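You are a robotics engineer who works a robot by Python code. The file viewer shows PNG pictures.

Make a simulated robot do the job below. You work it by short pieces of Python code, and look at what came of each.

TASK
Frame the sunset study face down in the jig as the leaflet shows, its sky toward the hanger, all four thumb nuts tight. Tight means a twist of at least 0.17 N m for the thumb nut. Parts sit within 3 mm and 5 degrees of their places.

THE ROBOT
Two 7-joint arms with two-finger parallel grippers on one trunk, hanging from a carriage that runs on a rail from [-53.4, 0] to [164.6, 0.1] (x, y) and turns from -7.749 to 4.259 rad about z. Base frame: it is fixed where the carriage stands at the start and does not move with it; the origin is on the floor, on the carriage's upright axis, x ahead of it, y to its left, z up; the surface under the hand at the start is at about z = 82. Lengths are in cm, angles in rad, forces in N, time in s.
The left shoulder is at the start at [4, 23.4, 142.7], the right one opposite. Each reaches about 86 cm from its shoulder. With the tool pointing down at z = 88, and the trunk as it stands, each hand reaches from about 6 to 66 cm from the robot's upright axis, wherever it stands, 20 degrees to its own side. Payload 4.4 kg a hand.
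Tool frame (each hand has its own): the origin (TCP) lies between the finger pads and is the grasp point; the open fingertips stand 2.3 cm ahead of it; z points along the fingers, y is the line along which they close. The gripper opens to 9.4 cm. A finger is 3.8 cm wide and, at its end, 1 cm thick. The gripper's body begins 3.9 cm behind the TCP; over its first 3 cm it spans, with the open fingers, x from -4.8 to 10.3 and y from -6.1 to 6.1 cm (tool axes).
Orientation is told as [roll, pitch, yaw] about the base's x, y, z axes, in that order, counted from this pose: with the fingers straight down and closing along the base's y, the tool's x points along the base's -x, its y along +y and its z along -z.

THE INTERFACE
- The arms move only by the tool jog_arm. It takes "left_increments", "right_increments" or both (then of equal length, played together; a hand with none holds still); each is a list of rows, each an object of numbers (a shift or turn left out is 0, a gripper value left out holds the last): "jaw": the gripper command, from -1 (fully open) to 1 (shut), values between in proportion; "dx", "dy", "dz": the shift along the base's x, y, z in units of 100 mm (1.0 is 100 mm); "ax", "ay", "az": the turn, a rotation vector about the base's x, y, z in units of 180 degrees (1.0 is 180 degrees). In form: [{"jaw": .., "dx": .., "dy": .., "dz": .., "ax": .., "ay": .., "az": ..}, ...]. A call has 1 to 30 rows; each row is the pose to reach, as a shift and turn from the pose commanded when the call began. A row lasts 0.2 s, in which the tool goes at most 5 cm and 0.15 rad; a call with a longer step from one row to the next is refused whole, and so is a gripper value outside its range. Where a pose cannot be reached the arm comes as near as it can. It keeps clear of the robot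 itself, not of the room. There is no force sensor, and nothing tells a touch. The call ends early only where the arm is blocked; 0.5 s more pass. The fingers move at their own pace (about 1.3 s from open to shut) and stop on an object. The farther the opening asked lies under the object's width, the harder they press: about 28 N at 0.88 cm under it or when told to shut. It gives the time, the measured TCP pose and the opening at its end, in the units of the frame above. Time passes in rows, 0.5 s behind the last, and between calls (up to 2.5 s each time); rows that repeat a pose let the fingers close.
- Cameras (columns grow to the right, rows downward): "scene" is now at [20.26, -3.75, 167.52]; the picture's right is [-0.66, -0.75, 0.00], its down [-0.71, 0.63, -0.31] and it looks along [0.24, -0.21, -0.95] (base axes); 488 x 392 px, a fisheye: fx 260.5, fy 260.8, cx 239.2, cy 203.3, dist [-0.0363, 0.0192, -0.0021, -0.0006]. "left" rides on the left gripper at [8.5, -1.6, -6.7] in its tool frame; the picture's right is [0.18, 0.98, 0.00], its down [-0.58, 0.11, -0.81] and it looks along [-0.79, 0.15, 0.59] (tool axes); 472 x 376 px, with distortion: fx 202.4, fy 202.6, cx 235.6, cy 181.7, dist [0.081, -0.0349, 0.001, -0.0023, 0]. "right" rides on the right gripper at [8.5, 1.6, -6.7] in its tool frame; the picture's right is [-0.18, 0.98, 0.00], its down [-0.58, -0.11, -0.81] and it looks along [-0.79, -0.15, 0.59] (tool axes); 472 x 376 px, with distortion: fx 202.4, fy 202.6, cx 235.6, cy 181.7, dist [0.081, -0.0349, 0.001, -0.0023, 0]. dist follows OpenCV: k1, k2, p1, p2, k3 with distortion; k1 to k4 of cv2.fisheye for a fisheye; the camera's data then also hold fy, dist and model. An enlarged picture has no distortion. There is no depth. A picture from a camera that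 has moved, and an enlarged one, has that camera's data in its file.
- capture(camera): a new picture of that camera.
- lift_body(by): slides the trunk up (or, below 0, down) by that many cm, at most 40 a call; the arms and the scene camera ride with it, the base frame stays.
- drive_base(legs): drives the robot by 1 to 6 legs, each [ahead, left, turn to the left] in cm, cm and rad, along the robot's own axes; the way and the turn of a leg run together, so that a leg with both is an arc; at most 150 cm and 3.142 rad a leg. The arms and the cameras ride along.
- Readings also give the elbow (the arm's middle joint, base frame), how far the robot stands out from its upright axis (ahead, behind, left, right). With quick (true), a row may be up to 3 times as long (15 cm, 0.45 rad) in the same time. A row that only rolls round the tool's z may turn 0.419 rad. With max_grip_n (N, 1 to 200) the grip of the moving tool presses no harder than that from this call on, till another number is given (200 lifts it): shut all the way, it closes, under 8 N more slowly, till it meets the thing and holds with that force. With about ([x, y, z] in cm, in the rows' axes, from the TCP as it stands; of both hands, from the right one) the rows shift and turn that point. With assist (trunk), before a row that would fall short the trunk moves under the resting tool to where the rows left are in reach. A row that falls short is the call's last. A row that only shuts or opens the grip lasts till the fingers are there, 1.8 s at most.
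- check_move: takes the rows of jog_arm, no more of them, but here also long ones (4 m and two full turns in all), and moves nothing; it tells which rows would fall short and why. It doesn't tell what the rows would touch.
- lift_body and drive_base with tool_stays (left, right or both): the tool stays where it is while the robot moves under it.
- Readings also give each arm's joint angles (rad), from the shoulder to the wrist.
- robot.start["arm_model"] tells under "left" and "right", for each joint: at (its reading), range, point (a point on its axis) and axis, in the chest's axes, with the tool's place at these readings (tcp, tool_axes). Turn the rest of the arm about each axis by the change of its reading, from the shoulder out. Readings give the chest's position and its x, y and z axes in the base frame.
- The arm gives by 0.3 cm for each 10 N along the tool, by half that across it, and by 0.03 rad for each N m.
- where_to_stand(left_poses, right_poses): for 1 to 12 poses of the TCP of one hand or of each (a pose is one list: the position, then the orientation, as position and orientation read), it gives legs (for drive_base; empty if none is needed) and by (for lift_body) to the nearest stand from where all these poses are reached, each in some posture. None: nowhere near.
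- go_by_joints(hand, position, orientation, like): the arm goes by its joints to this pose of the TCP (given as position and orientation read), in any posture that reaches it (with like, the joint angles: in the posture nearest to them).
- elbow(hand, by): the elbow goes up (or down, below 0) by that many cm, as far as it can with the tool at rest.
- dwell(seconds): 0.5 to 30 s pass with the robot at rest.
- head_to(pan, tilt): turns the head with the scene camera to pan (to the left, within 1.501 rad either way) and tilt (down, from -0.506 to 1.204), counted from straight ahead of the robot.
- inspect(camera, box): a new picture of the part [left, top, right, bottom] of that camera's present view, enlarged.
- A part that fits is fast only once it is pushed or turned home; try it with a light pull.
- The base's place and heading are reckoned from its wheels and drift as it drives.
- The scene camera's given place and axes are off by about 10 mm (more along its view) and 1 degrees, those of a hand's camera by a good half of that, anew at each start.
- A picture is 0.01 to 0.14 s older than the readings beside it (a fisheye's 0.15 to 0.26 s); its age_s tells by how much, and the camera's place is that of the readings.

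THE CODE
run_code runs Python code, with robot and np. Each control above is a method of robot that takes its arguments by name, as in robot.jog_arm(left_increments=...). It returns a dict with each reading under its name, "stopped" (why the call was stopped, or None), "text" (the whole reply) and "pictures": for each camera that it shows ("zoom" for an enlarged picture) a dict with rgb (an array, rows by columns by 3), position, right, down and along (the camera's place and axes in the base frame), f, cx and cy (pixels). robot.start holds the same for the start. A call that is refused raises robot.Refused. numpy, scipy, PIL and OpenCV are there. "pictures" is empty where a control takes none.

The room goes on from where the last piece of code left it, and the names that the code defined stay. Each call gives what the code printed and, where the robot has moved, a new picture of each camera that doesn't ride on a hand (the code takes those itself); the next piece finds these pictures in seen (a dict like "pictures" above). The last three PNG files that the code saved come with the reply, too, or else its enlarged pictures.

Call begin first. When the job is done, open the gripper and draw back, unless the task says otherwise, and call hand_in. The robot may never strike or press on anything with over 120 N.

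Request:
begin()

```text
The code runs in /workdir/runs/start0.
clock: 0.0
left_position: [44.79, -1.09, 114.9]
left_orientation: [0.001, 0.0, 0.0]
left_grip_width: 9.42
left_joint angles: [0.846, 0.164, -1.026, 1.78, 0.878, -2.011, 1.251]
left_elbow: [33.02, 27.06, 119.1]
right_position: [43.2, -44.76, 111.44]
right_orientation: [0.0, 0.001, 0.001]
right_grip_width: 9.42
right_joint angles: [0.405, 1.157, -0.546, 1.859, 1.176, -1.58, 0.478]
right_elbow: [12.79, -57.02, 128.53]
trunk travel left (down, up): [-56.4, 20.6]
robot x, y, heading: [-0.07, -0.16, 0.0]
stands out: [49.7, 9.4, 33.7, 65.1]
chest position: [-0.02, -0.0, 142.72]
chest axes: [[1.0, 0.0, 0.0], [0.0, 1.0, 0.0], [0.0, 0.0, 1.0]]
head pan, tilt: [-0.723, 1.251]
at 0 s; pictures: scene
```

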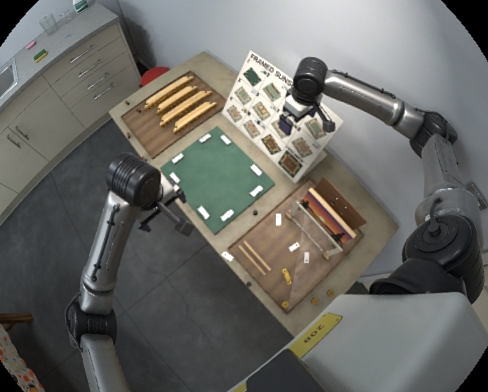

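```python
from PIL import Image
import numpy as np, json
def save(p,name,scale=1):
    im=Image.fromarray(np.asarray(p['rgb']).astype(np.uint8))
    if scale!=1: im=im.resize((int(im.width*scale),int(im.height*scale)),Image.LANCZOS)
    im.save(name)
print(robot.start.keys())
print({k:v for k,v in robot.start.items() if k not in('pictures','text')})
r=robot.inspect(camera='scene',box=[215,40,350,190]); save(r['pictures']['zoom'],'a.png'); print(r['text']); print({k:v for k,v in r['pictures']['zoom'].items() if k!='rgb'}, r['pictures']['zoom']['rgb'].shape)
r=robot.inspect(camera='scene',box=[105,50,285,240]); save(r['pictures']['zoom'],'b.png')
r=robot.inspect(camera='scene',box=[210,160,400,330]); save(r['pictures']['zoom'],'c.png')
```

```text
dict_keys(['stopped', 'text', 'clock', 'left_position', 'left_orientation', 'left_grip_width', 'left_joint angles', 'left_elbow', 'right_position', 'right_orientation', 'right_grip_width', 'right_joint angles', 'right_elbow', 'trunk travel left (down, up)', 'robot x, y, heading', 'stands out', 'chest position', 'chest axes', 'head pan, tilt', 'pictures', 'arm_model'])
{'stopped': None, 'clock': 0.0, 'left_position': [44.79, -1.09, 114.9], 'left_orientation': [0.001, 0.0, 0.0], 'left_grip_width': 9.42, 'left_joint angles': [0.846, 0.164, -1.026, 1.78, 0.878, -2.011, 1.251], 'left_elbow': [33.02, 27.06, 119.1], 'right_position': [43.2, -44.76, 111.44], 'right_orientation': [0.0, 0.001, 0.001], 'right_grip_width': 9.42, 'right_joint angles': [0.405, 1.157, -0.546, 1.859, 1.176, -1.58, 0.478], 'right_elbow': [12.79, -57.02, 128.53], 'trunk travel left (down, up)': [-56.4, 20.6], 'robot x, y, heading': [-0.07, -0.16, 0.0], 'stands out': [49.7, 9.4, 33.7, 65.1], 'chest position': [-0.02, -0.0, 142.72], 'chest axes': [[1.0, 0.0, 0.0],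 [0.0, 1.0, 0.0], [0.0, 0.0, 1.0]], 'head pan, tilt': [-0.723, 1.251], 'arm_model': {'left': {'at': [0.84614, 0.16389, -1.02643, 1.78058, 0.87808, -2.0101, 1.25175], 'range': [[-1.15192, 2.96706], [-0.40143, 2.56563], [-2.56563, 2.56563], [0.03491, 2.51327], [-2.86234, 2.86234], [-2.00713, 2.00713], [-3.00197, 3.00197]], 'point': [[4.0, 16.14, 0.0], [4.0, 23.44, 0.0], [12.3, 25.27, -7.35], [33.06, 26.9, -23.57], [38.57, 17.9, -20.95], [44.86, -1.12, -11.54], [44.86, -1.12, -17.04]], 'axis': [[0.0, -1.0, 0.0], [0.6629, 0.0, 0.7487], [-0.7387, -0.1631, 0.654], [-0.5038, -0.511, -0.6965], [-0.2841, 0.8594, -0.425], [-0.9495, -0.3138, 0.0001], [0.0002, -0.0002, 1.0]], 'slides': [False, False, False, False, False, False, False], 'tcp': [44.86, -1.12, -27.74], 'tool_axes': [[-1.0, -0.0002, 0.0002], [-0.0002, 1.0, 0.0002], [-0.0002, 0.0002, -1.0]]}, 'right': {'at': [0.40527, 1.15663, -0.54699, 1.85947, 1.1767, -1.5797, 0.47874], 'range': [[-1.15192, 2.96706], [-0.40143, 2.56563], [-2.56563, 2.56563], [0.03491, 2.51327], [-2.86234, 2.86234], [-2.00713, 2.00713], [-3.00197, 3.00197]], 'point': [[4.0, -16.14, 0.0], [4.0, -23.43, 0.0], [5.78, -33.72, -4.15], [12.98, -57.07, -14.16], [23.56, -54.82, -15.27], [43.2, -44.61, -15.08], [43.2, -44.62, -20.58]], 'axis': [[0.0, -1.0, 0.0], [-0.919, 0.0, -0.3942], [0.1586, -0.9155, -0.3698], [0.1698, -0.3437, 0.9236], [0.8872, 0.4612, 0.0085], [0.4612, -0.8873, 0.0008], [0.0001, -0.0008, -1.0]], 'slides': [False, False, False, False, False, False, False], 'tcp': [43.2, -44.62, -31.28], 'tool_axes': [[-1.0, -0.0007, -0.0001], [-0.0007, 1.0, -0.0008], [0.0001, -0.0008, -1.0]]}}}
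2.50 times; it has an f, cx and cy of its own
{'position': array([ 20.26,  -3.75, 167.52]), 'right': array([-0.6612, -0.7502,  0.    ]), 'down': array([-0.7121,  0.6276, -0.3147]), 'along': array([ 0.2361, -0.2081, -0.9492]), 'f': 651.9, 'cx': 102.3, 'cy': 521.1, 'age_s': 0.237} (488, 488, 3)
at 0 s; pictures: a.png, b.png, c.png
```

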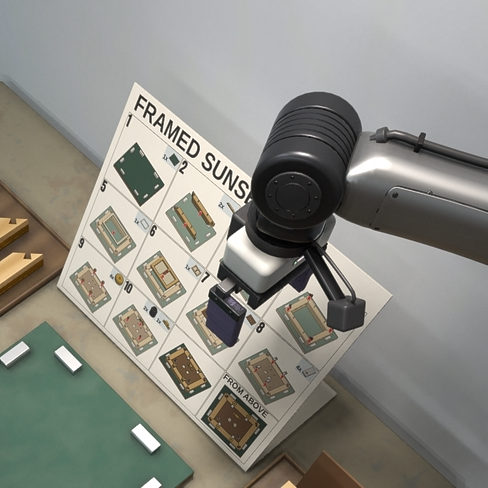

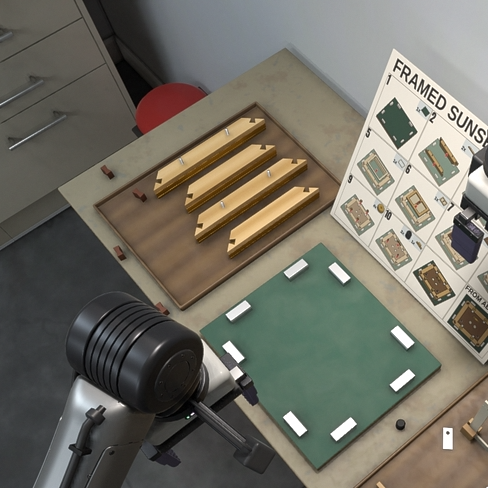

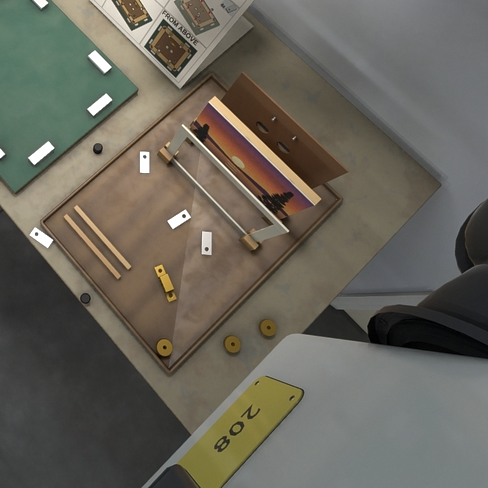

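```python
import cv2
from scipy.spatial.transform import Rotation as Rot
def ray(p,u,v,cam=None):
    # pixel -> unit ray in base
    if 'dist' in p and p.get('dist') is not None:
        K=np.array([[p['f'],0,p['cx']],[0,p.get('fy',p['f']),p['cy']],[0,0,1.]])
        pt=np.array([[[u,v]]],float); D=np.array(p['dist'],float)
        if 'fish' in str(p.get('model','')):
            x,y=cv2.fisheye.undistortPoints(pt,K,D)[0,0]
        else: x,y=cv2.undistortPoints(pt,K,D)[0,0]
    else:
        x=(u-p['cx'])/p['f']; y=(v-p['cy'])/p['f']
    d=x*np.array(p['right'])+y*np.array(p['down'])+np.array(p['along'])
    return d/np.linalg.norm(d)
def hit(p,u,v,z):
    d=ray(p,u,v); o=np.array(p['position'],float)
    return o+d*(z-o[2])/d[2]
rl=robot.capture(camera='left'); rr=robot.capture(camera='right')
print(rl['text']); print({k:v for k,v in rl['pictures']['left'].items() if k!='rgb'})
save(rl['pictures']['left'],'a.png',2); save(rr['pictures']['right'],'b.png',2)
S=robot.start['pictures']['scene']; print({k:v for k,v in S.items() if k!='rgb'})
for n,(u,v) in dict(jig_c=(218,179),jig1=(218,126),jig2=(275,183),jig3=(215,234),jig4=(158,165),leafL=(222,112),leafR=(296,182),t1=(206,51),t2=(398,226),t3=(293,338),t4=(109,112),nut=(286,305)).items():
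    print(n,hit(S,u,v,82).round(1))
```

```text
taken
{'position': array([ 36.31,  -2.64, 121.74]), 'right': array([-0.1847,  0.9828,  0.001 ]), 'down': array([0.581 , 0.1084, 0.8067]), 'along': array([ 0.7928,  0.1496, -0.5909]), 'f': 202.4, 'cx': 235.6, 'cy': 181.7, 'fy': 202.6, 'dist': array([ 0.081 , -0.0349,  0.001 , -0.0023,  0.    ]), 'model': 'radial', 'age_s': 0.046}
{'position': array([ 20.26,  -3.75, 167.52]), 'right': array([-0.6612, -0.7502,  0.    ]), 'down': array([-0.7121,  0.6276, -0.3147]), 'along': array([ 0.2361, -0.2081, -0.9492]), 'f': 260.5, 'cx': 239.2, 'cy': 203.3, 'fy': 260.8, 'dist': array([-0.0363,  0.0192, -0.0021, -0.0006]), 'model': 'fisheye', 'age_s': 0.237}
jig_c [ 53.5 -22.9  82. ]
jig1 [ 71.5 -37.6  82. ]
jig2 [ 38.8 -37.2  82. ]
jig3 [38.8 -9.2 82. ]
jig4 [73.5 -9.4 82. ]
leafL [ 76.  -43.4  82. ]
leafR [ 34.  -43.3  82. ]
t1 [114.7 -64.2  82. ]
t2 [ -6.4 -62.8  82. ]
t3 [-5. -5. 82.]
t4 [115.1  -6.6  82. ]
nut [  5.3 -10.9  82. ]
at 0 s; pictures: a.png, b.png
```

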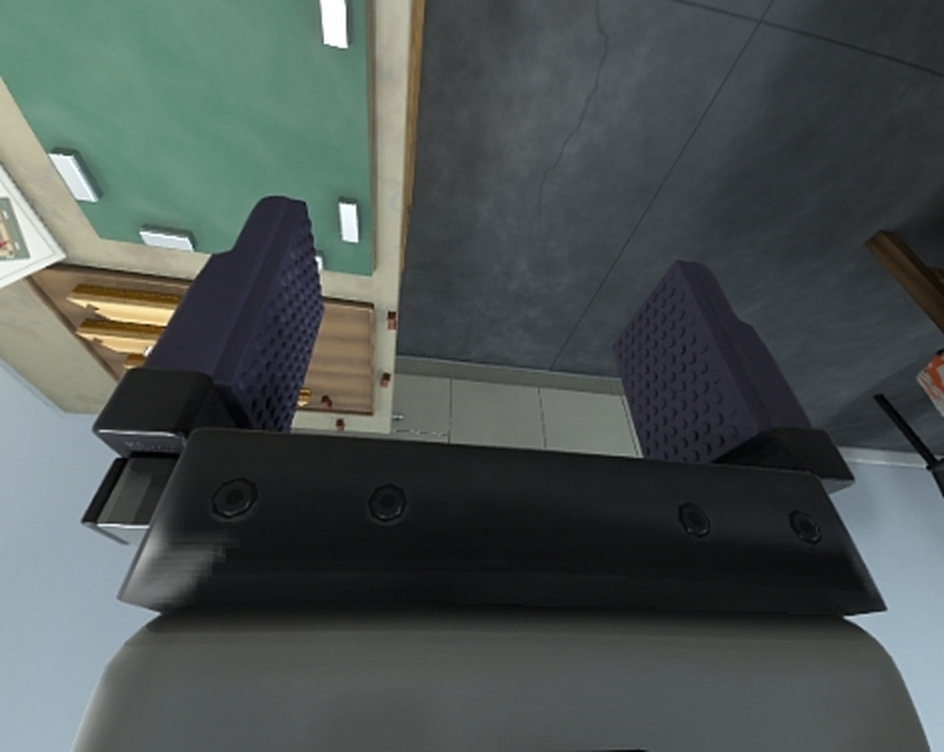

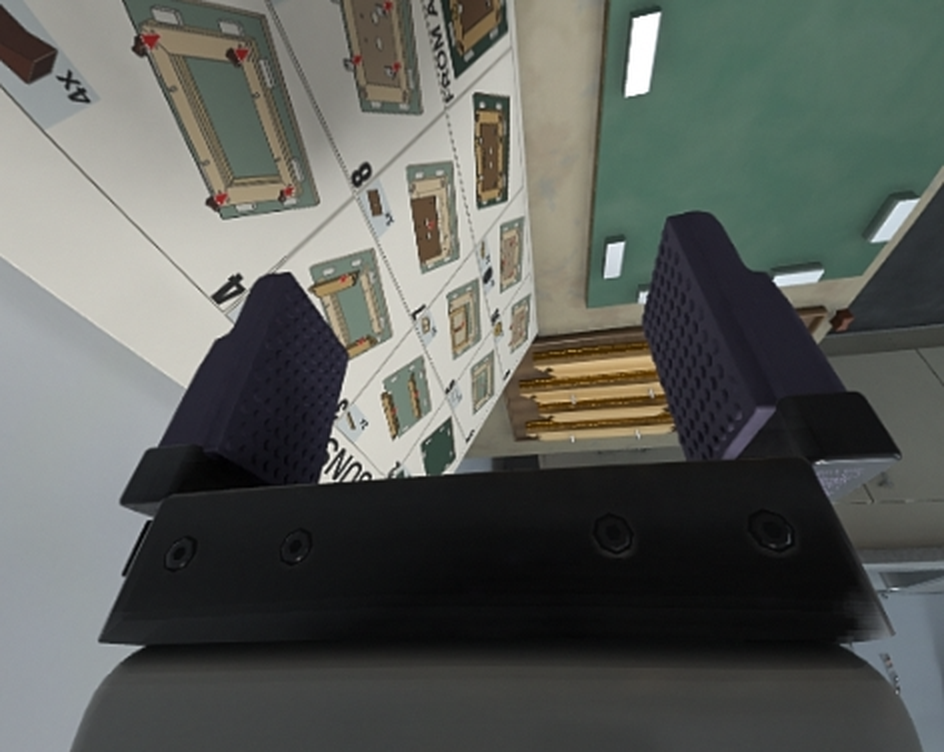

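```python
R0=np.diag([-1.,1,-1])
ST=dict(robot.start)
def upd(r):
    for k,v in r.items():
        if k not in('pictures',): ST[k]=v
    return r
def o2R(o): return Rot.from_euler('xyz',o).as_matrix()@R0
def R2o(R): return Rot.from_matrix(R@R0.T).as_euler('xyz')
def pose(h): return np.array(ST[h+'_position'],float), o2R(ST[h+'_orientation'])
def Rz(a): return Rot.from_euler('z',a).as_matrix()
def Rx(a): return Rot.from_euler('x',a).as_matrix()
def Ry(a): return Rot.from_euler('y',a).as_matrix()
def down(yaw): return Rz(yaw)@R0
def mkrows(p0,Ra,wps,step=3.0,rstep=0.12,jaw=None):
    rows=[]; pp,RR=p0,Ra
    for (p,R) in wps:
        p=np.array(p,float)
        rv=Rot.from_matrix(R@RR.T).as_rotvec()
        n=max(1,int(np.ceil(max(np.linalg.norm(p-pp)/step,np.linalg.norm(rv)/rstep))))
        for i in range(1,n+1):
            rows.append((pp+(p-pp)*i/n, Rot.from_rotvec(rv*i/n).as_matrix()@RR))
        pp,RR=p,R
    return rows
def torow(p,R,p0,Ra,jaw=None):
    d=(p-p0)/10; rv=Rot.from_matrix(R@Ra.T).as_rotvec()/np.pi
    row=dict(dx=float(d[0]),dy=float(d[1]),dz=float(d[2]),ax=float(rv[0]),ay=float(rv[1]),az=float(rv[2]))
    if jaw is not None: row['jaw']=float(jaw)
    return row
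CMD={}
def sync(h=None):
    for hh in ([h] if h else ['left','right']): CMD[hh]=pose(hh)
def show(h):
    p,R=pose(h); print(h,'p',p.round(2),'o',np.round(ST[h+'_orientation'],3),'w',ST[h+'_grip_width'],'q',np.round(ST[h+'_joint angles'],2),'t',ST['clock'])
def path(h,wps,step=3.0,rstep=0.12,jaw=None,verbose=True,**kw):
    p0,Ra=CMD[h]
    rows=mkrows(p0,Ra,wps,step,rstep)
    while rows:
        n=min(30,len(rows))
        if rstep*n>2.9: n=min(n,int(2.9/rstep))
        ch,rows=rows[:n],rows[n:]
        p0,Ra=CMD[h]
        r=upd(robot.jog_arm(**{h+'_increments':[torow(p,R,p0,Ra,jaw) for p,R in ch]},**kw))
        if r['stopped']:
            print('STOPPED',r['stopped']); print(r['text']); sync(h); return False
        CMD[h]=ch[-1]
    if verbose: show(h)
    return True
def move(h,p=None,R=None,**kw):
    return path(h,[(CMD[h][0] if p is None else p, CMD[h][1] if R is None else R)],**kw)
def rel(h,d,**kw): return move(h,CMD[h][0]+np.array(d,float),**kw)
def chk(h,wps):
    p0,Ra=CMD[h]
    r=robot.check_move(**{h+'_increments':[torow(np.array(p,float),R,p0,Ra) for p,R in wps]}); print(r['text']); return r
def jawv(w): return float(np.clip(1-2*w/9.42,-1,1))
def grip(h,w,n=1,**kw):
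    r=upd(robot.jog_arm(**{h+'_increments':[dict(jaw=jawv(w))]*n},**kw)); print(h,'grip',ST[h+'_grip_width'],r['stopped']); return r
sync()
r=upd(robot.lift_body(by=8)); print(r['text']); sync()
move('right',[32,-28,122]); move('left',[32,28,122])
```

```text
clock: 1.5
left_position: [44.86, -1.09, 122.79]
left_orientation: [0.003, 0.002, 0.0]
left_grip_width: 9.42
left_joint angles: [0.845, 0.164, -1.026, 1.778, 0.876, -2.009, 1.25]
left_elbow: [33.21, 26.93, 127.23]
right_position: [43.17, -44.58, 119.36]
right_orientation: [0.0, 0.002, 0.001]
right_grip_width: 9.42
right_joint angles: [0.401, 1.154, -0.545, 1.859, 1.175, -1.58, 0.478]
right_elbow: [13.13, -56.96, 136.59]
trunk travel left (down, up): [-64.4, 12.6]
robot x, y, heading: [-0.07, -0.16, 0.0]
stands out: [49.8, 9.4, 33.7, 65.0]
chest position: [0.09, -0.06, 150.71]
chest axes: [[1.0, 0.0, -0.0001], [0.0, 1.0, 0.0], [0.0001, 0.0, 1.0]]
head pan, tilt: [-0.723, 1.251]
right p [ 31.89 -27.95 122.07] o [-0.003 -0.001 -0.002] w 9.42 q [ 0.38  1.04 -0.66  2.42  1.07 -1.8   1.07] t 3.4
left p [ 31.89  27.97 122.24] o [-0.001  0.     0.   ] w 9.42 q [ 0.87  1.2  -1.25  2.42  1.16 -1.53  1.19] t 6.0
at 6 s; pictures: scene
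```

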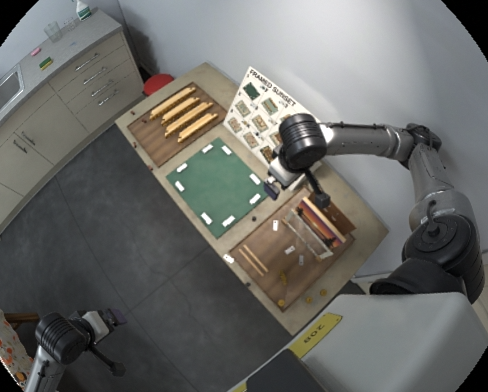

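```python
print(ST['stands out'])
r=upd(robot.drive_base(legs=[[55,0,0],[0,0,-np.pi/2]])); print(r['text']); sync()
r=upd(robot.head_to(pan=0,tilt=1.0)); print(r['text'])
```

```text
[37.1, 9.4, 64.1, 62.5]
clock: 12.9
left_position: [83.56, -31.89, 122.26]
left_orientation: [0.0, 0.0, -1.572]
left_grip_width: 9.42
left_joint angles: [0.873, 1.196, -1.248, 2.421, 1.161, -1.536, 1.194]
left_elbow: [112.69, -17.31, 140.98]
right_position: [27.49, -31.72, 121.94]
right_orientation: [0.0, 0.0, -1.573]
right_grip_width: 9.42
right_joint angles: [0.379, 1.037, -0.665, 2.419, 1.075, -1.794, 1.065]
right_elbow: [0.72, -13.79, 132.49]
trunk travel left (down, up): [-64.5, 12.5]
robot x, y, heading: [55.77, 0.23, -1.576]
stands out: [37.1, 9.4, 64.1, 62.5]
chest position: [55.55, 0.02, 150.83]
chest axes: [[-0.0022, -1.0, 0.0], [1.0, -0.0022, 0.0], [0.0, 0.0, 1.0]]
head pan, tilt: [-0.723, 1.251]
clock: 14.4
left_position: [83.58, -31.87, 122.26]
left_orientation: [0.0, 0.0, -1.572]
left_grip_width: 9.42
left_joint angles: [0.873, 1.196, -1.248, 2.423, 1.161, -1.536, 1.194]
left_elbow: [112.88, -17.1, 140.85]
right_position: [27.52, -31.74, 121.94]
right_orientation: [0.0, 0.0, -1.573]
right_grip_width: 9.42
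right_joint angles: [0.38, 1.037, -0.665, 2.419, 1.075, -1.794, 1.065]
right_elbow: [0.72, -13.79, 132.49]
trunk travel left (down, up): [-64.5, 12.5]
robot x, y, heading: [55.77, 0.23, -1.576]
stands out: [37.1, 9.4, 64.1, 62.5]
chest position: [55.55, 0.02, 150.83]
chest axes: [[-0.0017, -1.0, 0.0], [1.0, -0.0017, 0.0], [0.0, 0.0, 1.0]]
head pan, tilt: [0.0, 0.998]
at 14 s; pictures: scene
```

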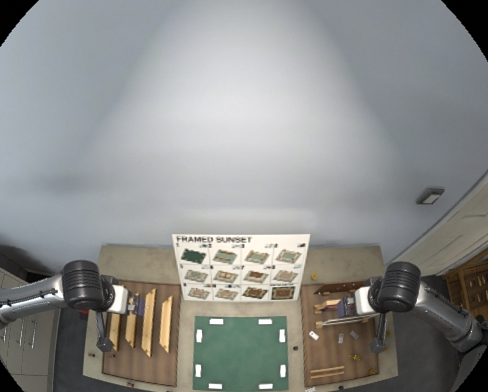

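```python
r=upd(robot.head_to(pan=0,tilt=1.2))
r=robot.capture(camera='scene'); S=r['pictures']['scene']; print({k:v for k,v in S.items() if k!='rgb'})
def zoom(cam,box,name,scale=2):
    r=robot.inspect(camera=cam,box=[int(b) for b in box]); p=r['pictures']['zoom']; 
    if name: save(p,name,scale)
    return p
zoom('scene',[170,170,320,260],'a.png',2.5)
```

```text
{'position': array([ 55.56, -22.09, 175.88]), 'right': array([-1.    ,  0.0016,  0.    ]), 'down': array([ 0.0015,  0.9324, -0.3614]), 'along': array([-6.000e-04, -3.614e-01, -9.324e-01]), 'f': 260.5, 'cx': 239.2, 'cy': 203.3, 'fy': 260.8, 'dist': array([-0.0363,  0.0192, -0.0021, -0.0006]), 'model': 'fisheye', 'age_s': 0.245}
at 16 s; pictures: scene, a.png
```

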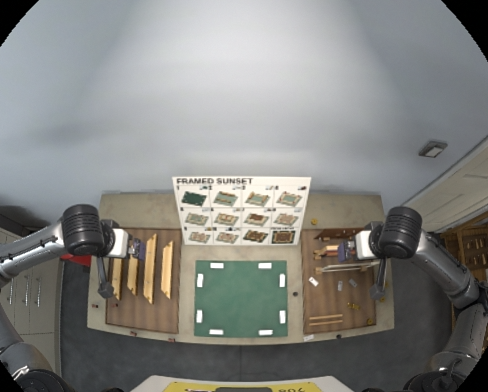

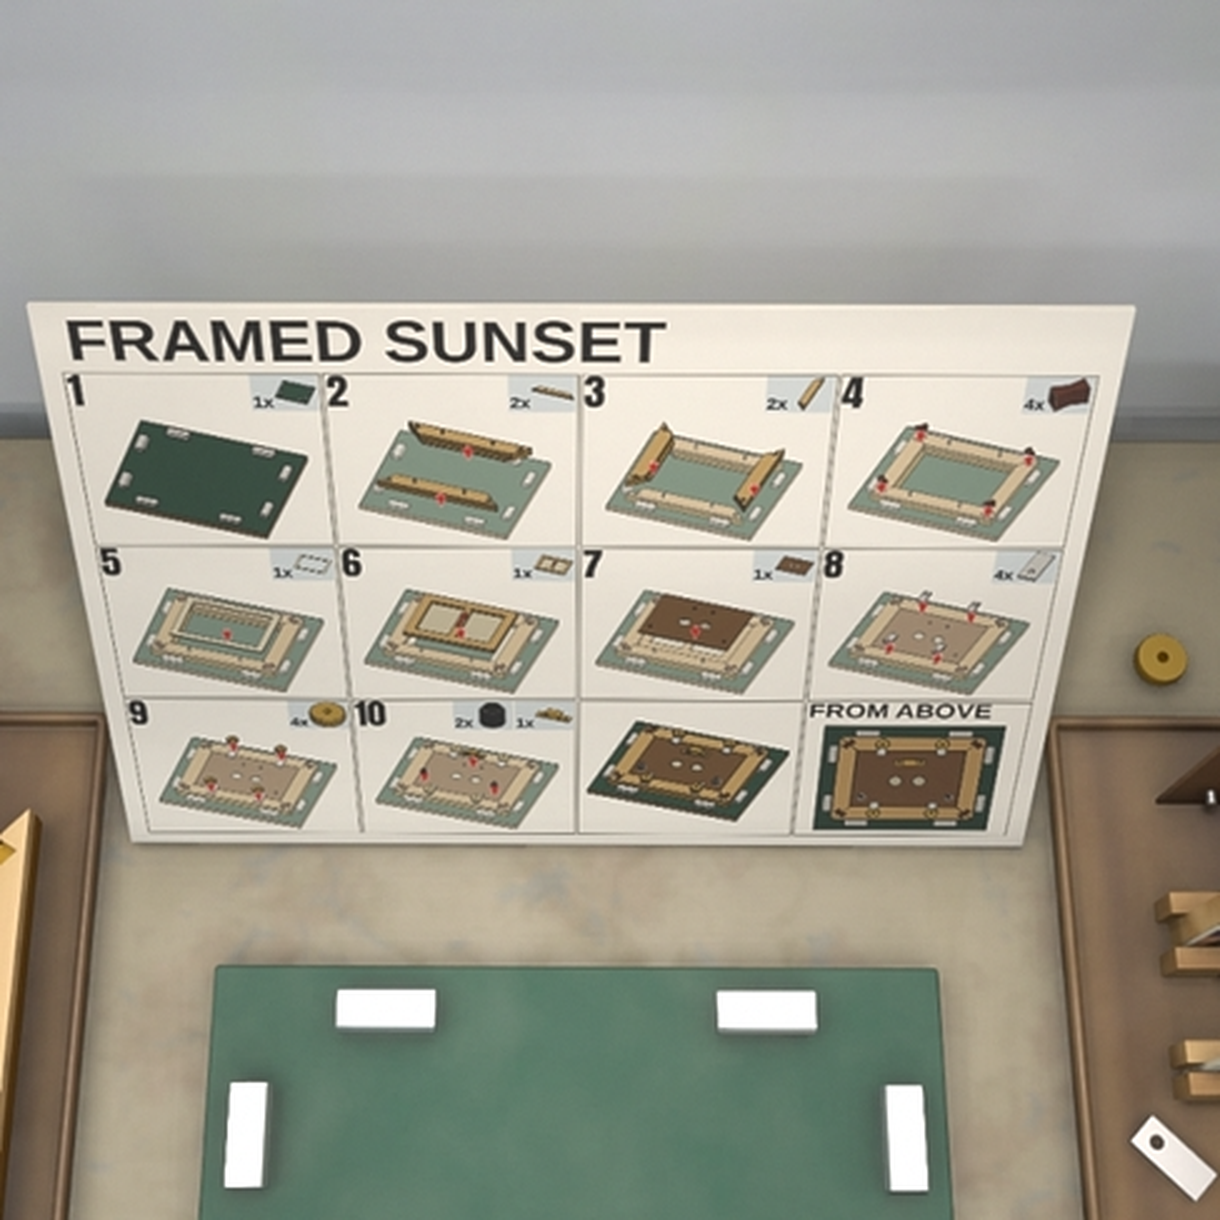

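```python
Rv=Rx(-0.7)@down(-np.pi/2)
print(Rv.round(2))
chk('right',[([50,-25,120],down(-np.pi/2)),([52,-30,106],Rv)])
```

```text
[[-0.    1.    0.  ]
 [ 0.76  0.   -0.64]
 [-0.64 -0.   -0.76]]
every row is in reach
at 16 s; pictures: scene
```

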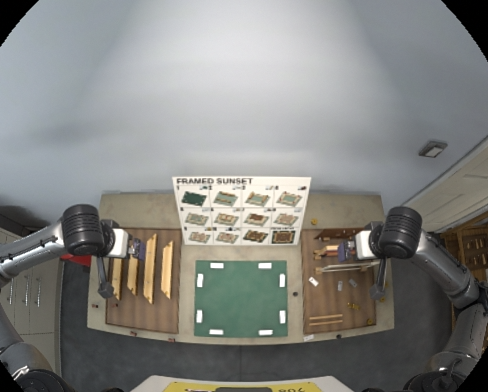

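```python
path('right',[([50,-25,120],down(-np.pi/2)),([54,-30,106],Rv)])
def cap(cam,name=None,scale=2,rot=False):
    p=robot.capture(camera=cam)['pictures'][cam]
    if name:
        save(p,name,scale)
        if rot: Image.open(name).rotate(180).save(name)
    return p
p=cap('right','a.png',2); print({k:v for k,v in p.items() if k!='rgb'})
```

```text
right p [ 54.18 -30.   106.14] o [-0.005 -0.702 -1.569] w 9.42 q [ 0.86  0.28 -2.01  2.04  0.03 -1.72  2.  ] t 18.8
{'position': array([ 55.89, -19.25, 105.65]), 'right': array([ 0.983 , -0.1429,  0.1155]), 'down': array([-0.1052,  0.0774,  0.9915]), 'along': array([-0.1506, -0.9867,  0.0611]), 'f': 202.4, 'cx': 235.6, 'cy': 181.7, 'fy': 202.6, 'dist': array([ 0.081 , -0.0349,  0.001 , -0.0023,  0.    ]), 'model': 'radial', 'age_s': 0.029}
at 19 s; pictures: scene, a.png
```

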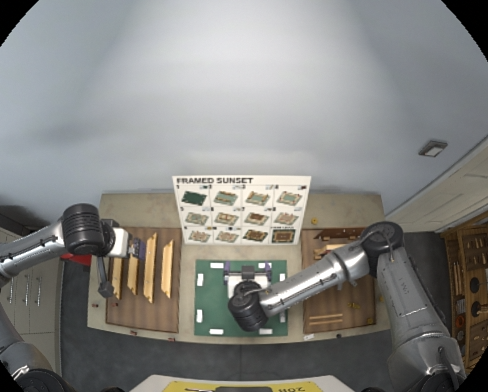

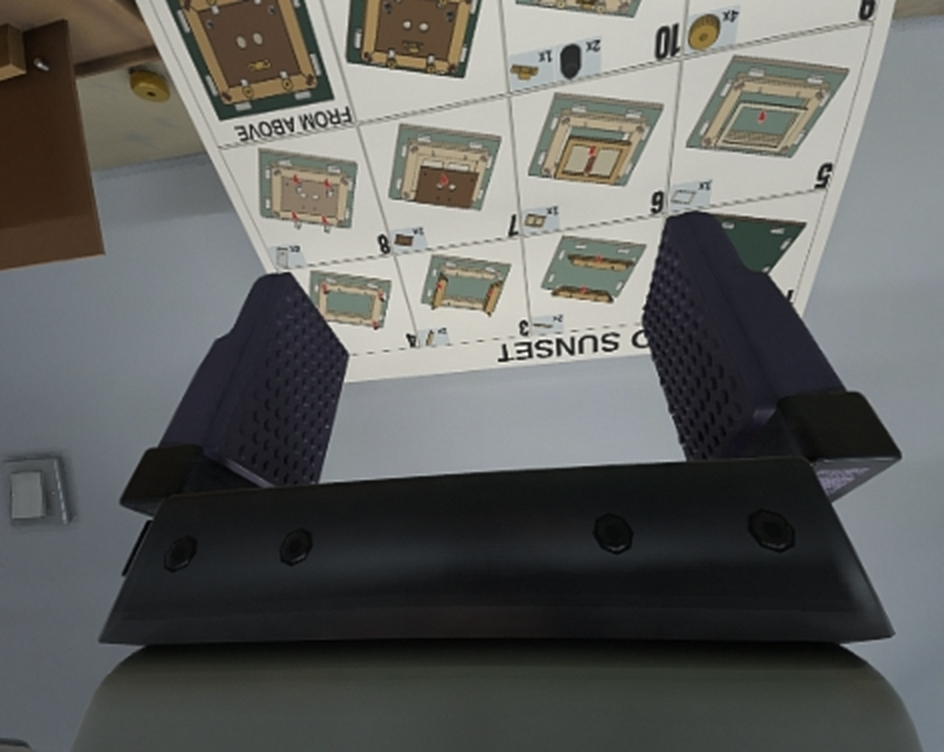

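```python
def tile(ps,name,cols=2,scale=1.5,rot=False):
    ims=[Image.fromarray(np.asarray(p['rgb']).astype(np.uint8)) for p in ps]
    ims=[im.resize((int(im.width*scale),int(im.height*scale)),Image.LANCZOS) for im in ims]
    if rot: ims=[im.rotate(180) for im in ims]
    w,h=ims[0].size; rows=(len(ims)+cols-1)//cols
    T=Image.new('RGB',(w*cols,h*rows))
    for i,im in enumerate(ims): T.paste(im,((i%cols)*w,(i//cols)*h))
    T.save(name)
def zc(cam,u,v,s,name=None,scale=2): return zoom(cam,[u-s/2,v-s/2,u+s/2,v+s/2],name,scale)
ps=[zc('right',*a) for a in [(294,135,78),(234,142,70),(172,152,70),(380,60,100)]]
tile(ps,'a.png',rot=True)
ps=[zc('right',*a) for a in [(297,75,90),(222,85,80),(153,100,75),(120,35,70)]]
tile(ps,'b.png',rot=True)
```

```text
at 19 s; pictures: a.png, b.png
```

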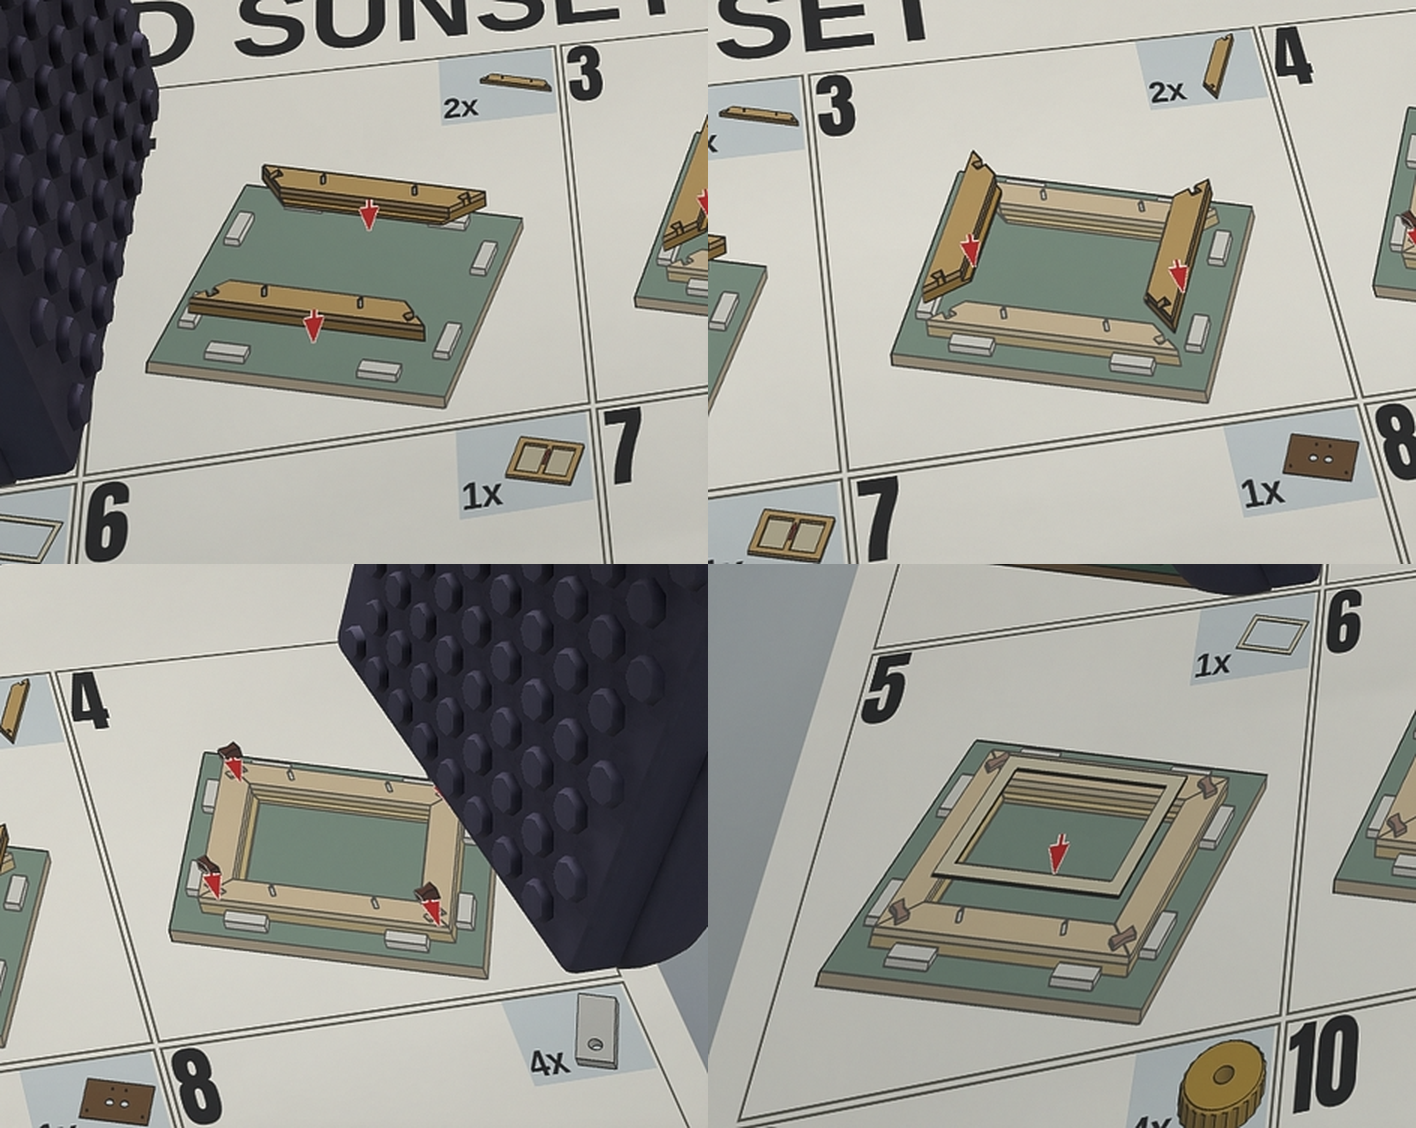

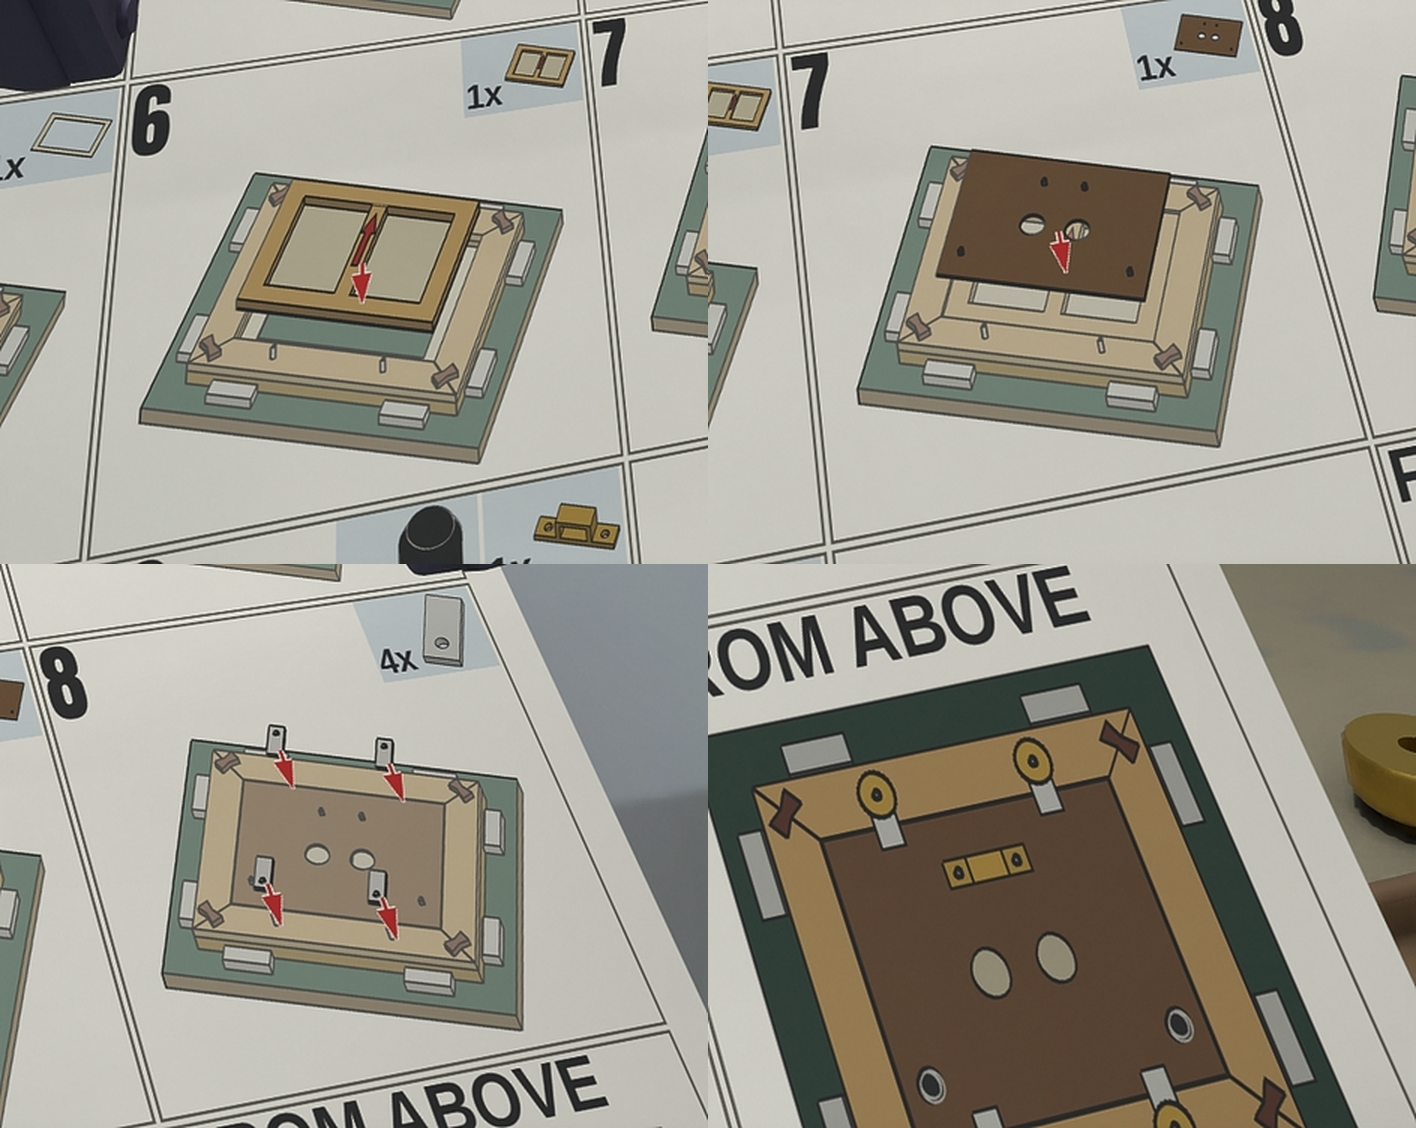

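```python
move('right',[54,-29,97],Rx(-0.62)@down(-np.pi/2))
p=cap('right','a.png',2)
```

```text
right p [ 54.27 -29.13  96.98] o [-0.003 -0.623 -1.574] w 9.42 q [ 0.75  0.25 -2.05  1.78  0.   -1.5   2.03] t 20.0
at 20 s; pictures: scene, a.png
```

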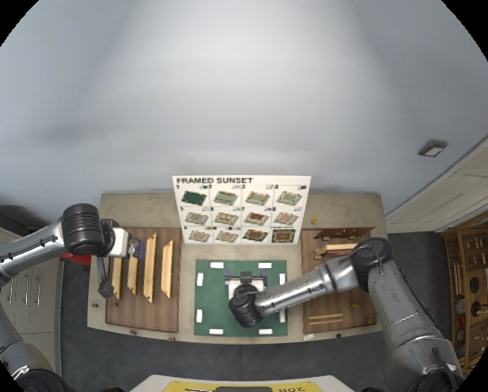

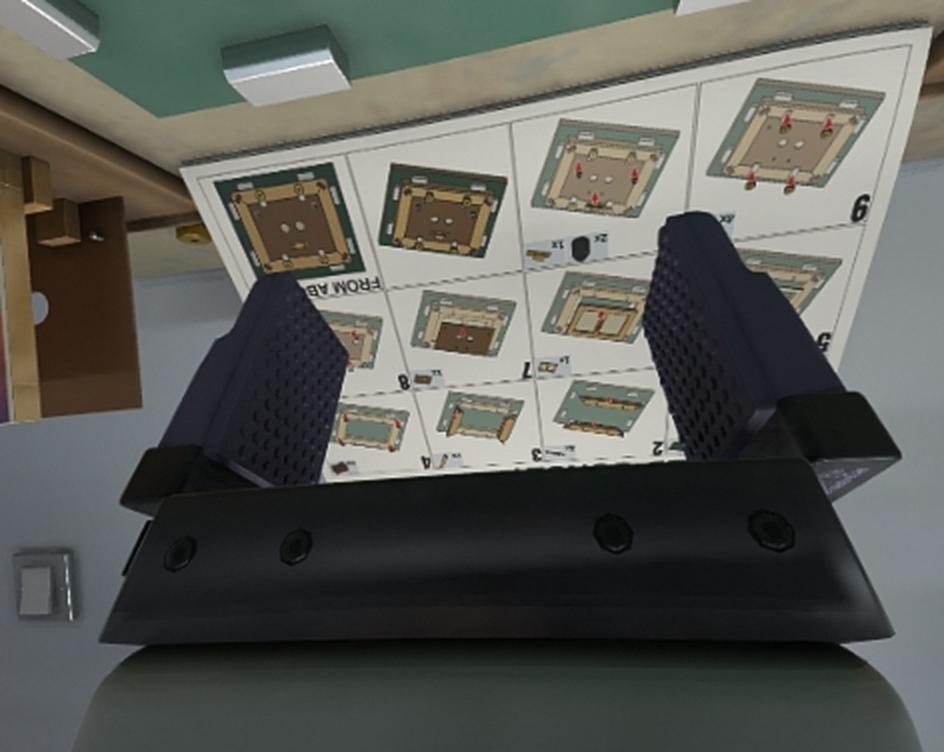

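```python
ps=[zc('right',*a) for a in [(397,70,100),(300,95,85),(222,105,75),(146,110,78)]]
tile(ps,'a.png',rot=True,scale=1.7)
zc('right',146,110,62,'b.png',2.5); Image.open('b.png').rotate(180).save('b.png')
```

```text
at 20 s; pictures: a.png, b.png
```

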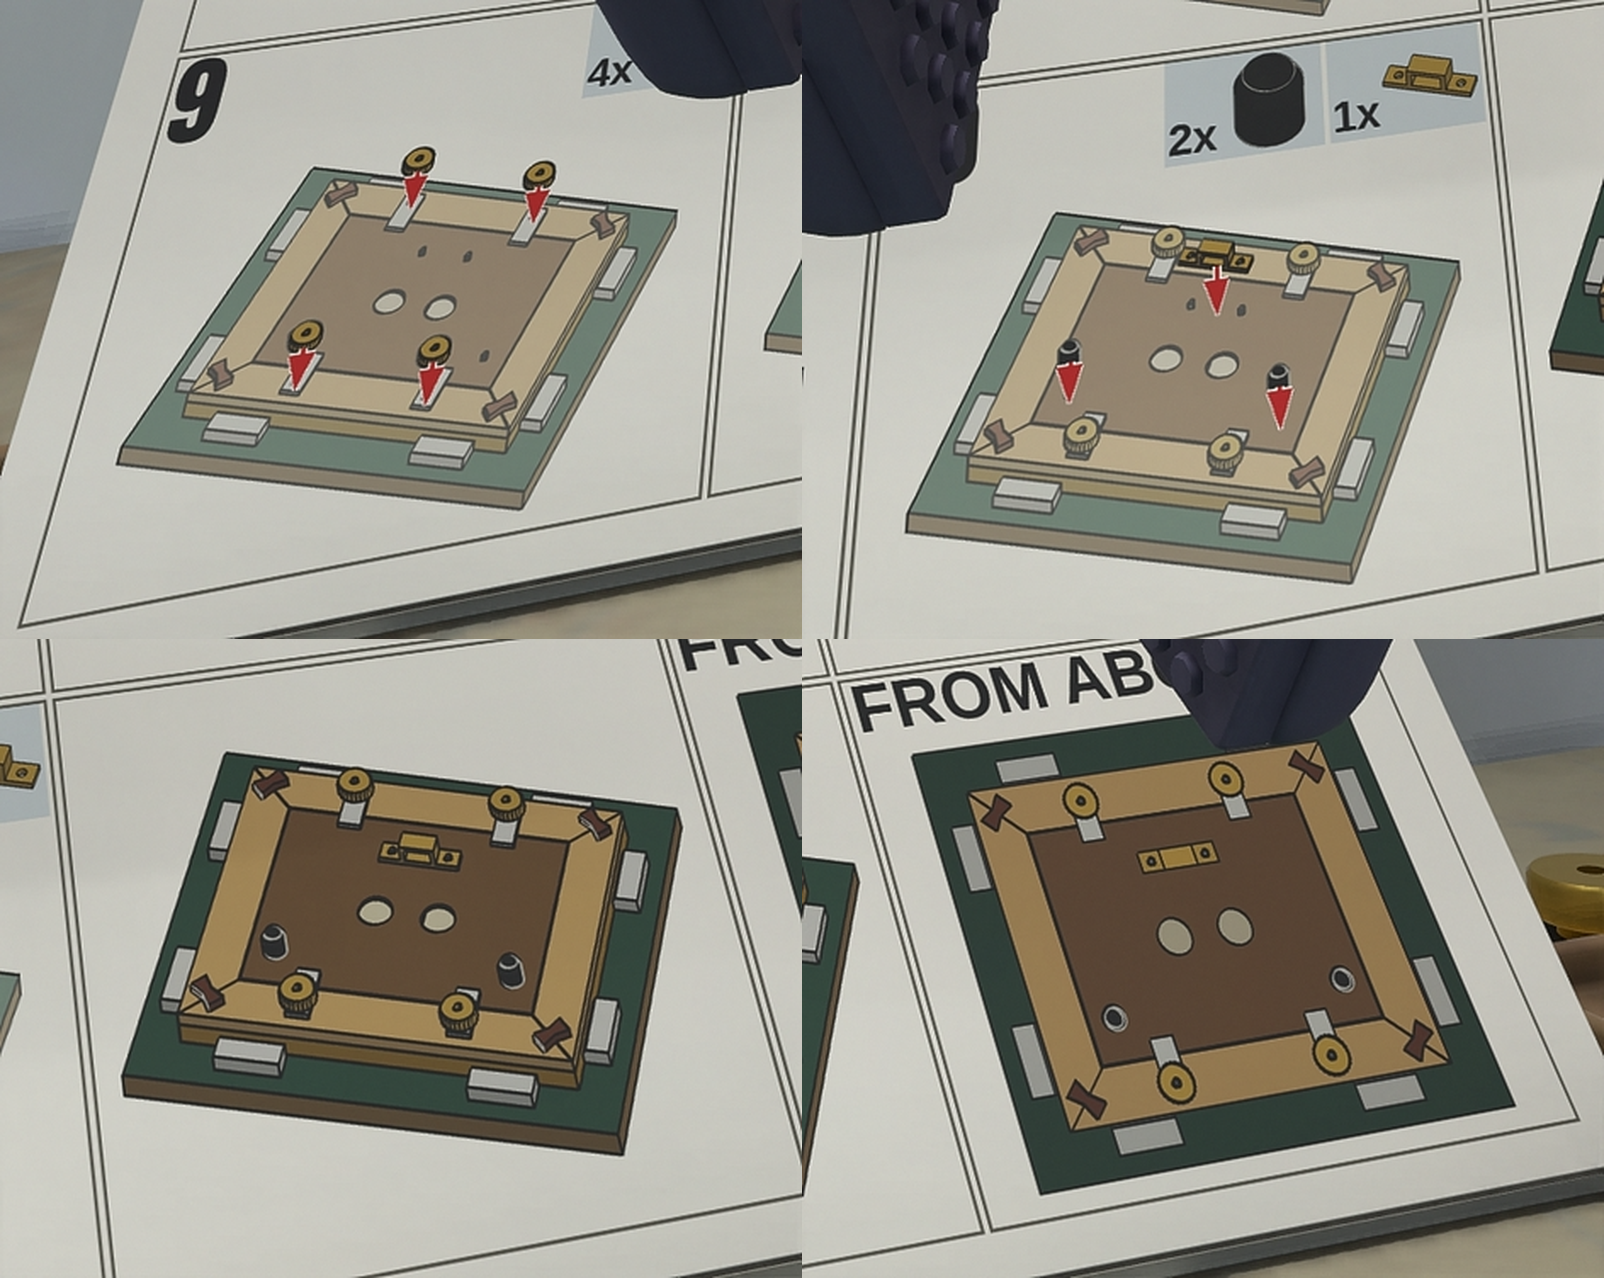

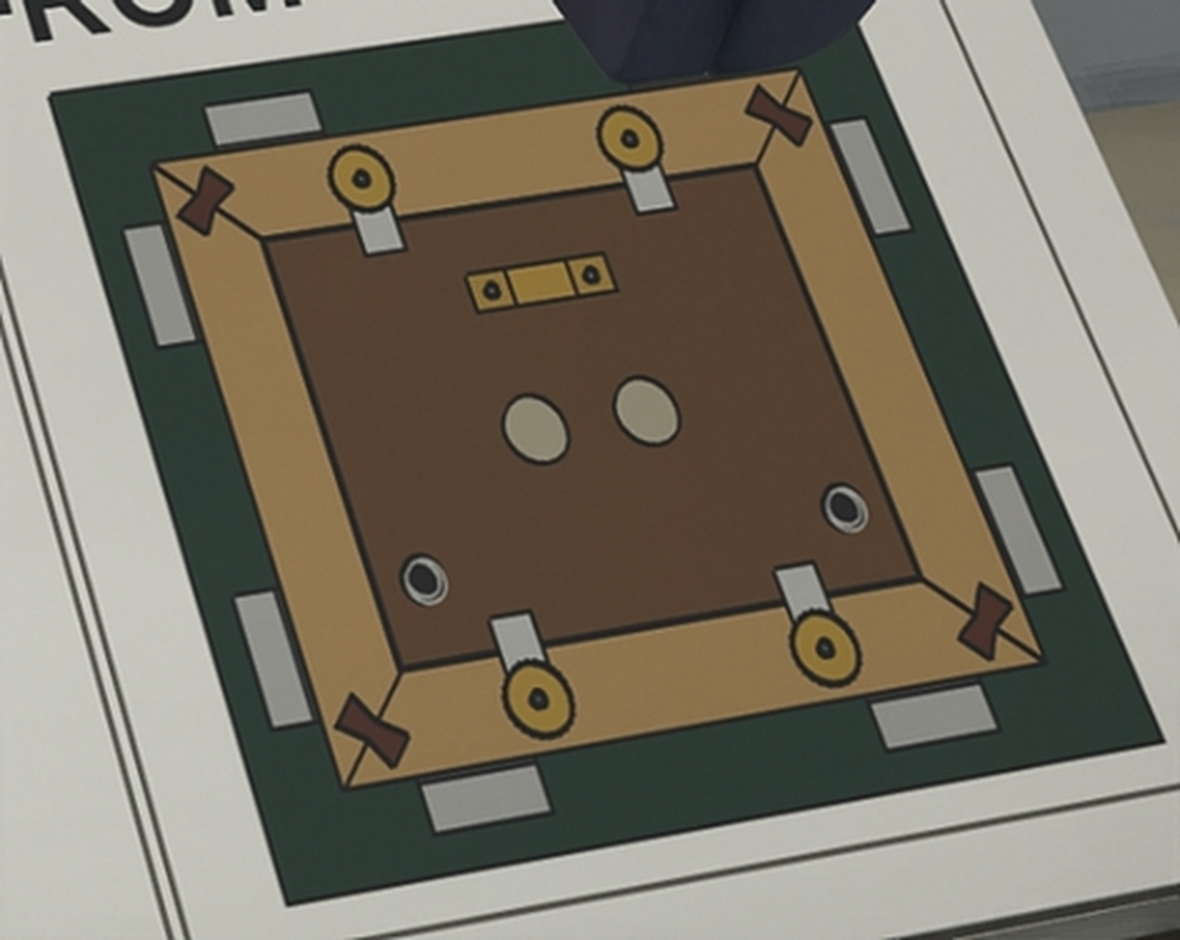

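```python
path('right',[([54,-24,108],down(-np.pi/2))])
path('left',[([70,-12,118],down(-np.pi/2))])
r=upd(robot.head_to(pan=-0.9,tilt=1.2))
S=cap('scene','a.png',2)
```

```text
right p [ 54.07 -23.98 108.03] o [ 0.    -0.005 -1.566] w 9.42 q [ 0.86  0.35 -1.79  2.12  0.76 -1.57  1.85] t 21.6
left p [ 81.14 -28.64 121.58] o [ 0.     0.    -1.572] w 9.42 q [ 0.83  1.15 -1.28  2.51  1.08 -1.57  1.32] t 22.4
at 24 s; pictures: scene, a.png
```

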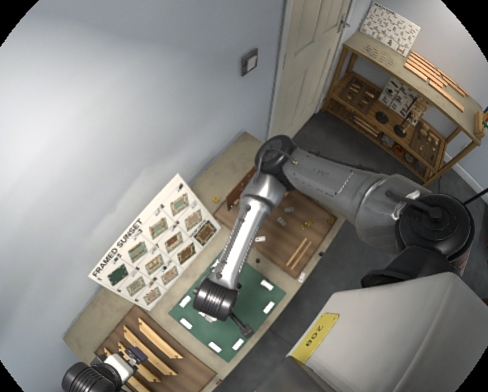

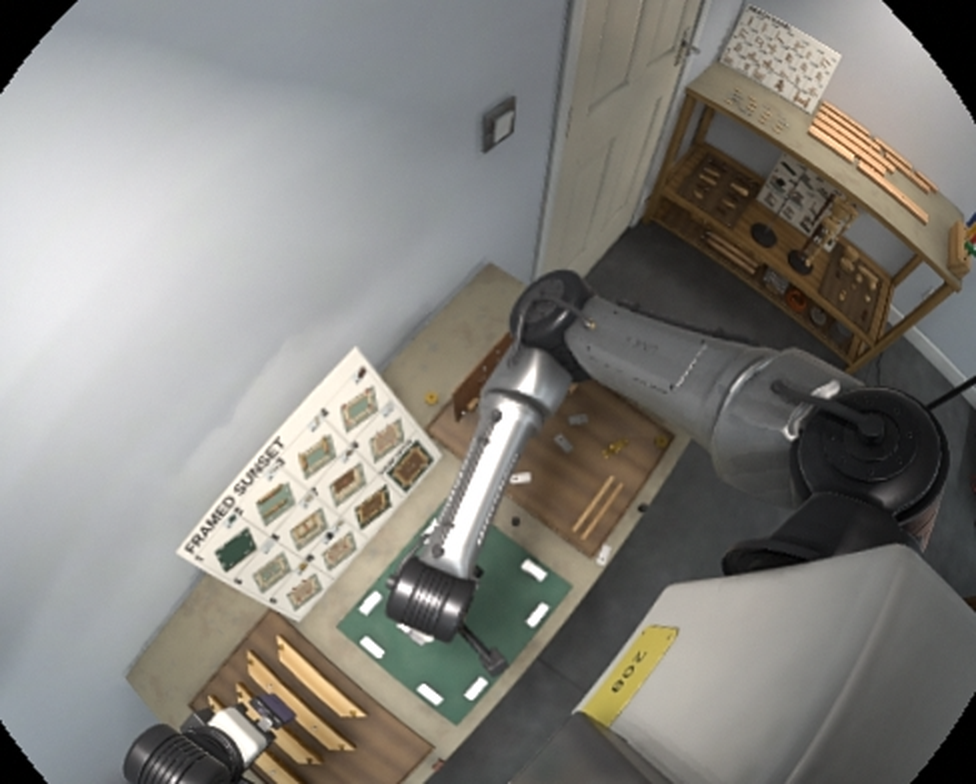

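```python
sync()
def path(h,wps,step=3.0,rstep=0.12,jaw=None,verbose=True,tol=0.6,**kw):
    p0,Ra=CMD[h]
    rows=mkrows(p0,Ra,wps,step,rstep)
    while rows:
        n=min(30,len(rows))
        if rstep*n>2.9: n=min(n,int(2.9/rstep))
        ch,rows=rows[:n],rows[n:]
        p0,Ra=CMD[h]
        r=upd(robot.jog_arm(**{h+'_increments':[torow(p,R,p0,Ra,jaw) for p,R in ch]},**kw))
        extra=[l for l in r['text'].split('\n') if l.split(':')[0] not in ST]
        if extra: print('NOTE',extra)
        pm,Rm=pose(h)
        e=np.linalg.norm(pm-ch[-1][0]); ea=np.linalg.norm(Rot.from_matrix(Rm@ch[-1][1].T).as_rotvec())
        if r['stopped'] or e>tol or ea>0.06:
            print('STOPPED',r['stopped'],'err',round(e,2),round(ea,3)); show(h); sync(h); raise RuntimeError('short')
        CMD[h]=ch[-1]
    if verbose: show(h)
    return True
D90=down(-np.pi/2)
r=upd(robot.head_to(pan=0,tilt=1.2))
path('right',[([50,-22,112],D90),([20,-16,108],D90)])
p=cap('right','a.png',2,rot=True)
zoom('right',[60,0,260,150],'b.png',2.5);Image.open('b.png').rotate(180).save('b.png')
zoom('right',[210,0,410,150],'c.png',2.5);Image.open('c.png').rotate(180).save('c.png')
```

```text
right p [ 19.92 -16.06 107.9 ] o [-1.000e-03  5.000e-03 -1.574e+00] w 9.42 q [ 0.86  1.44 -2.03  2.39  0.5  -0.98  1.34] t 28.8
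at 29 s; pictures: scene, a.png, b.png, c.png
```

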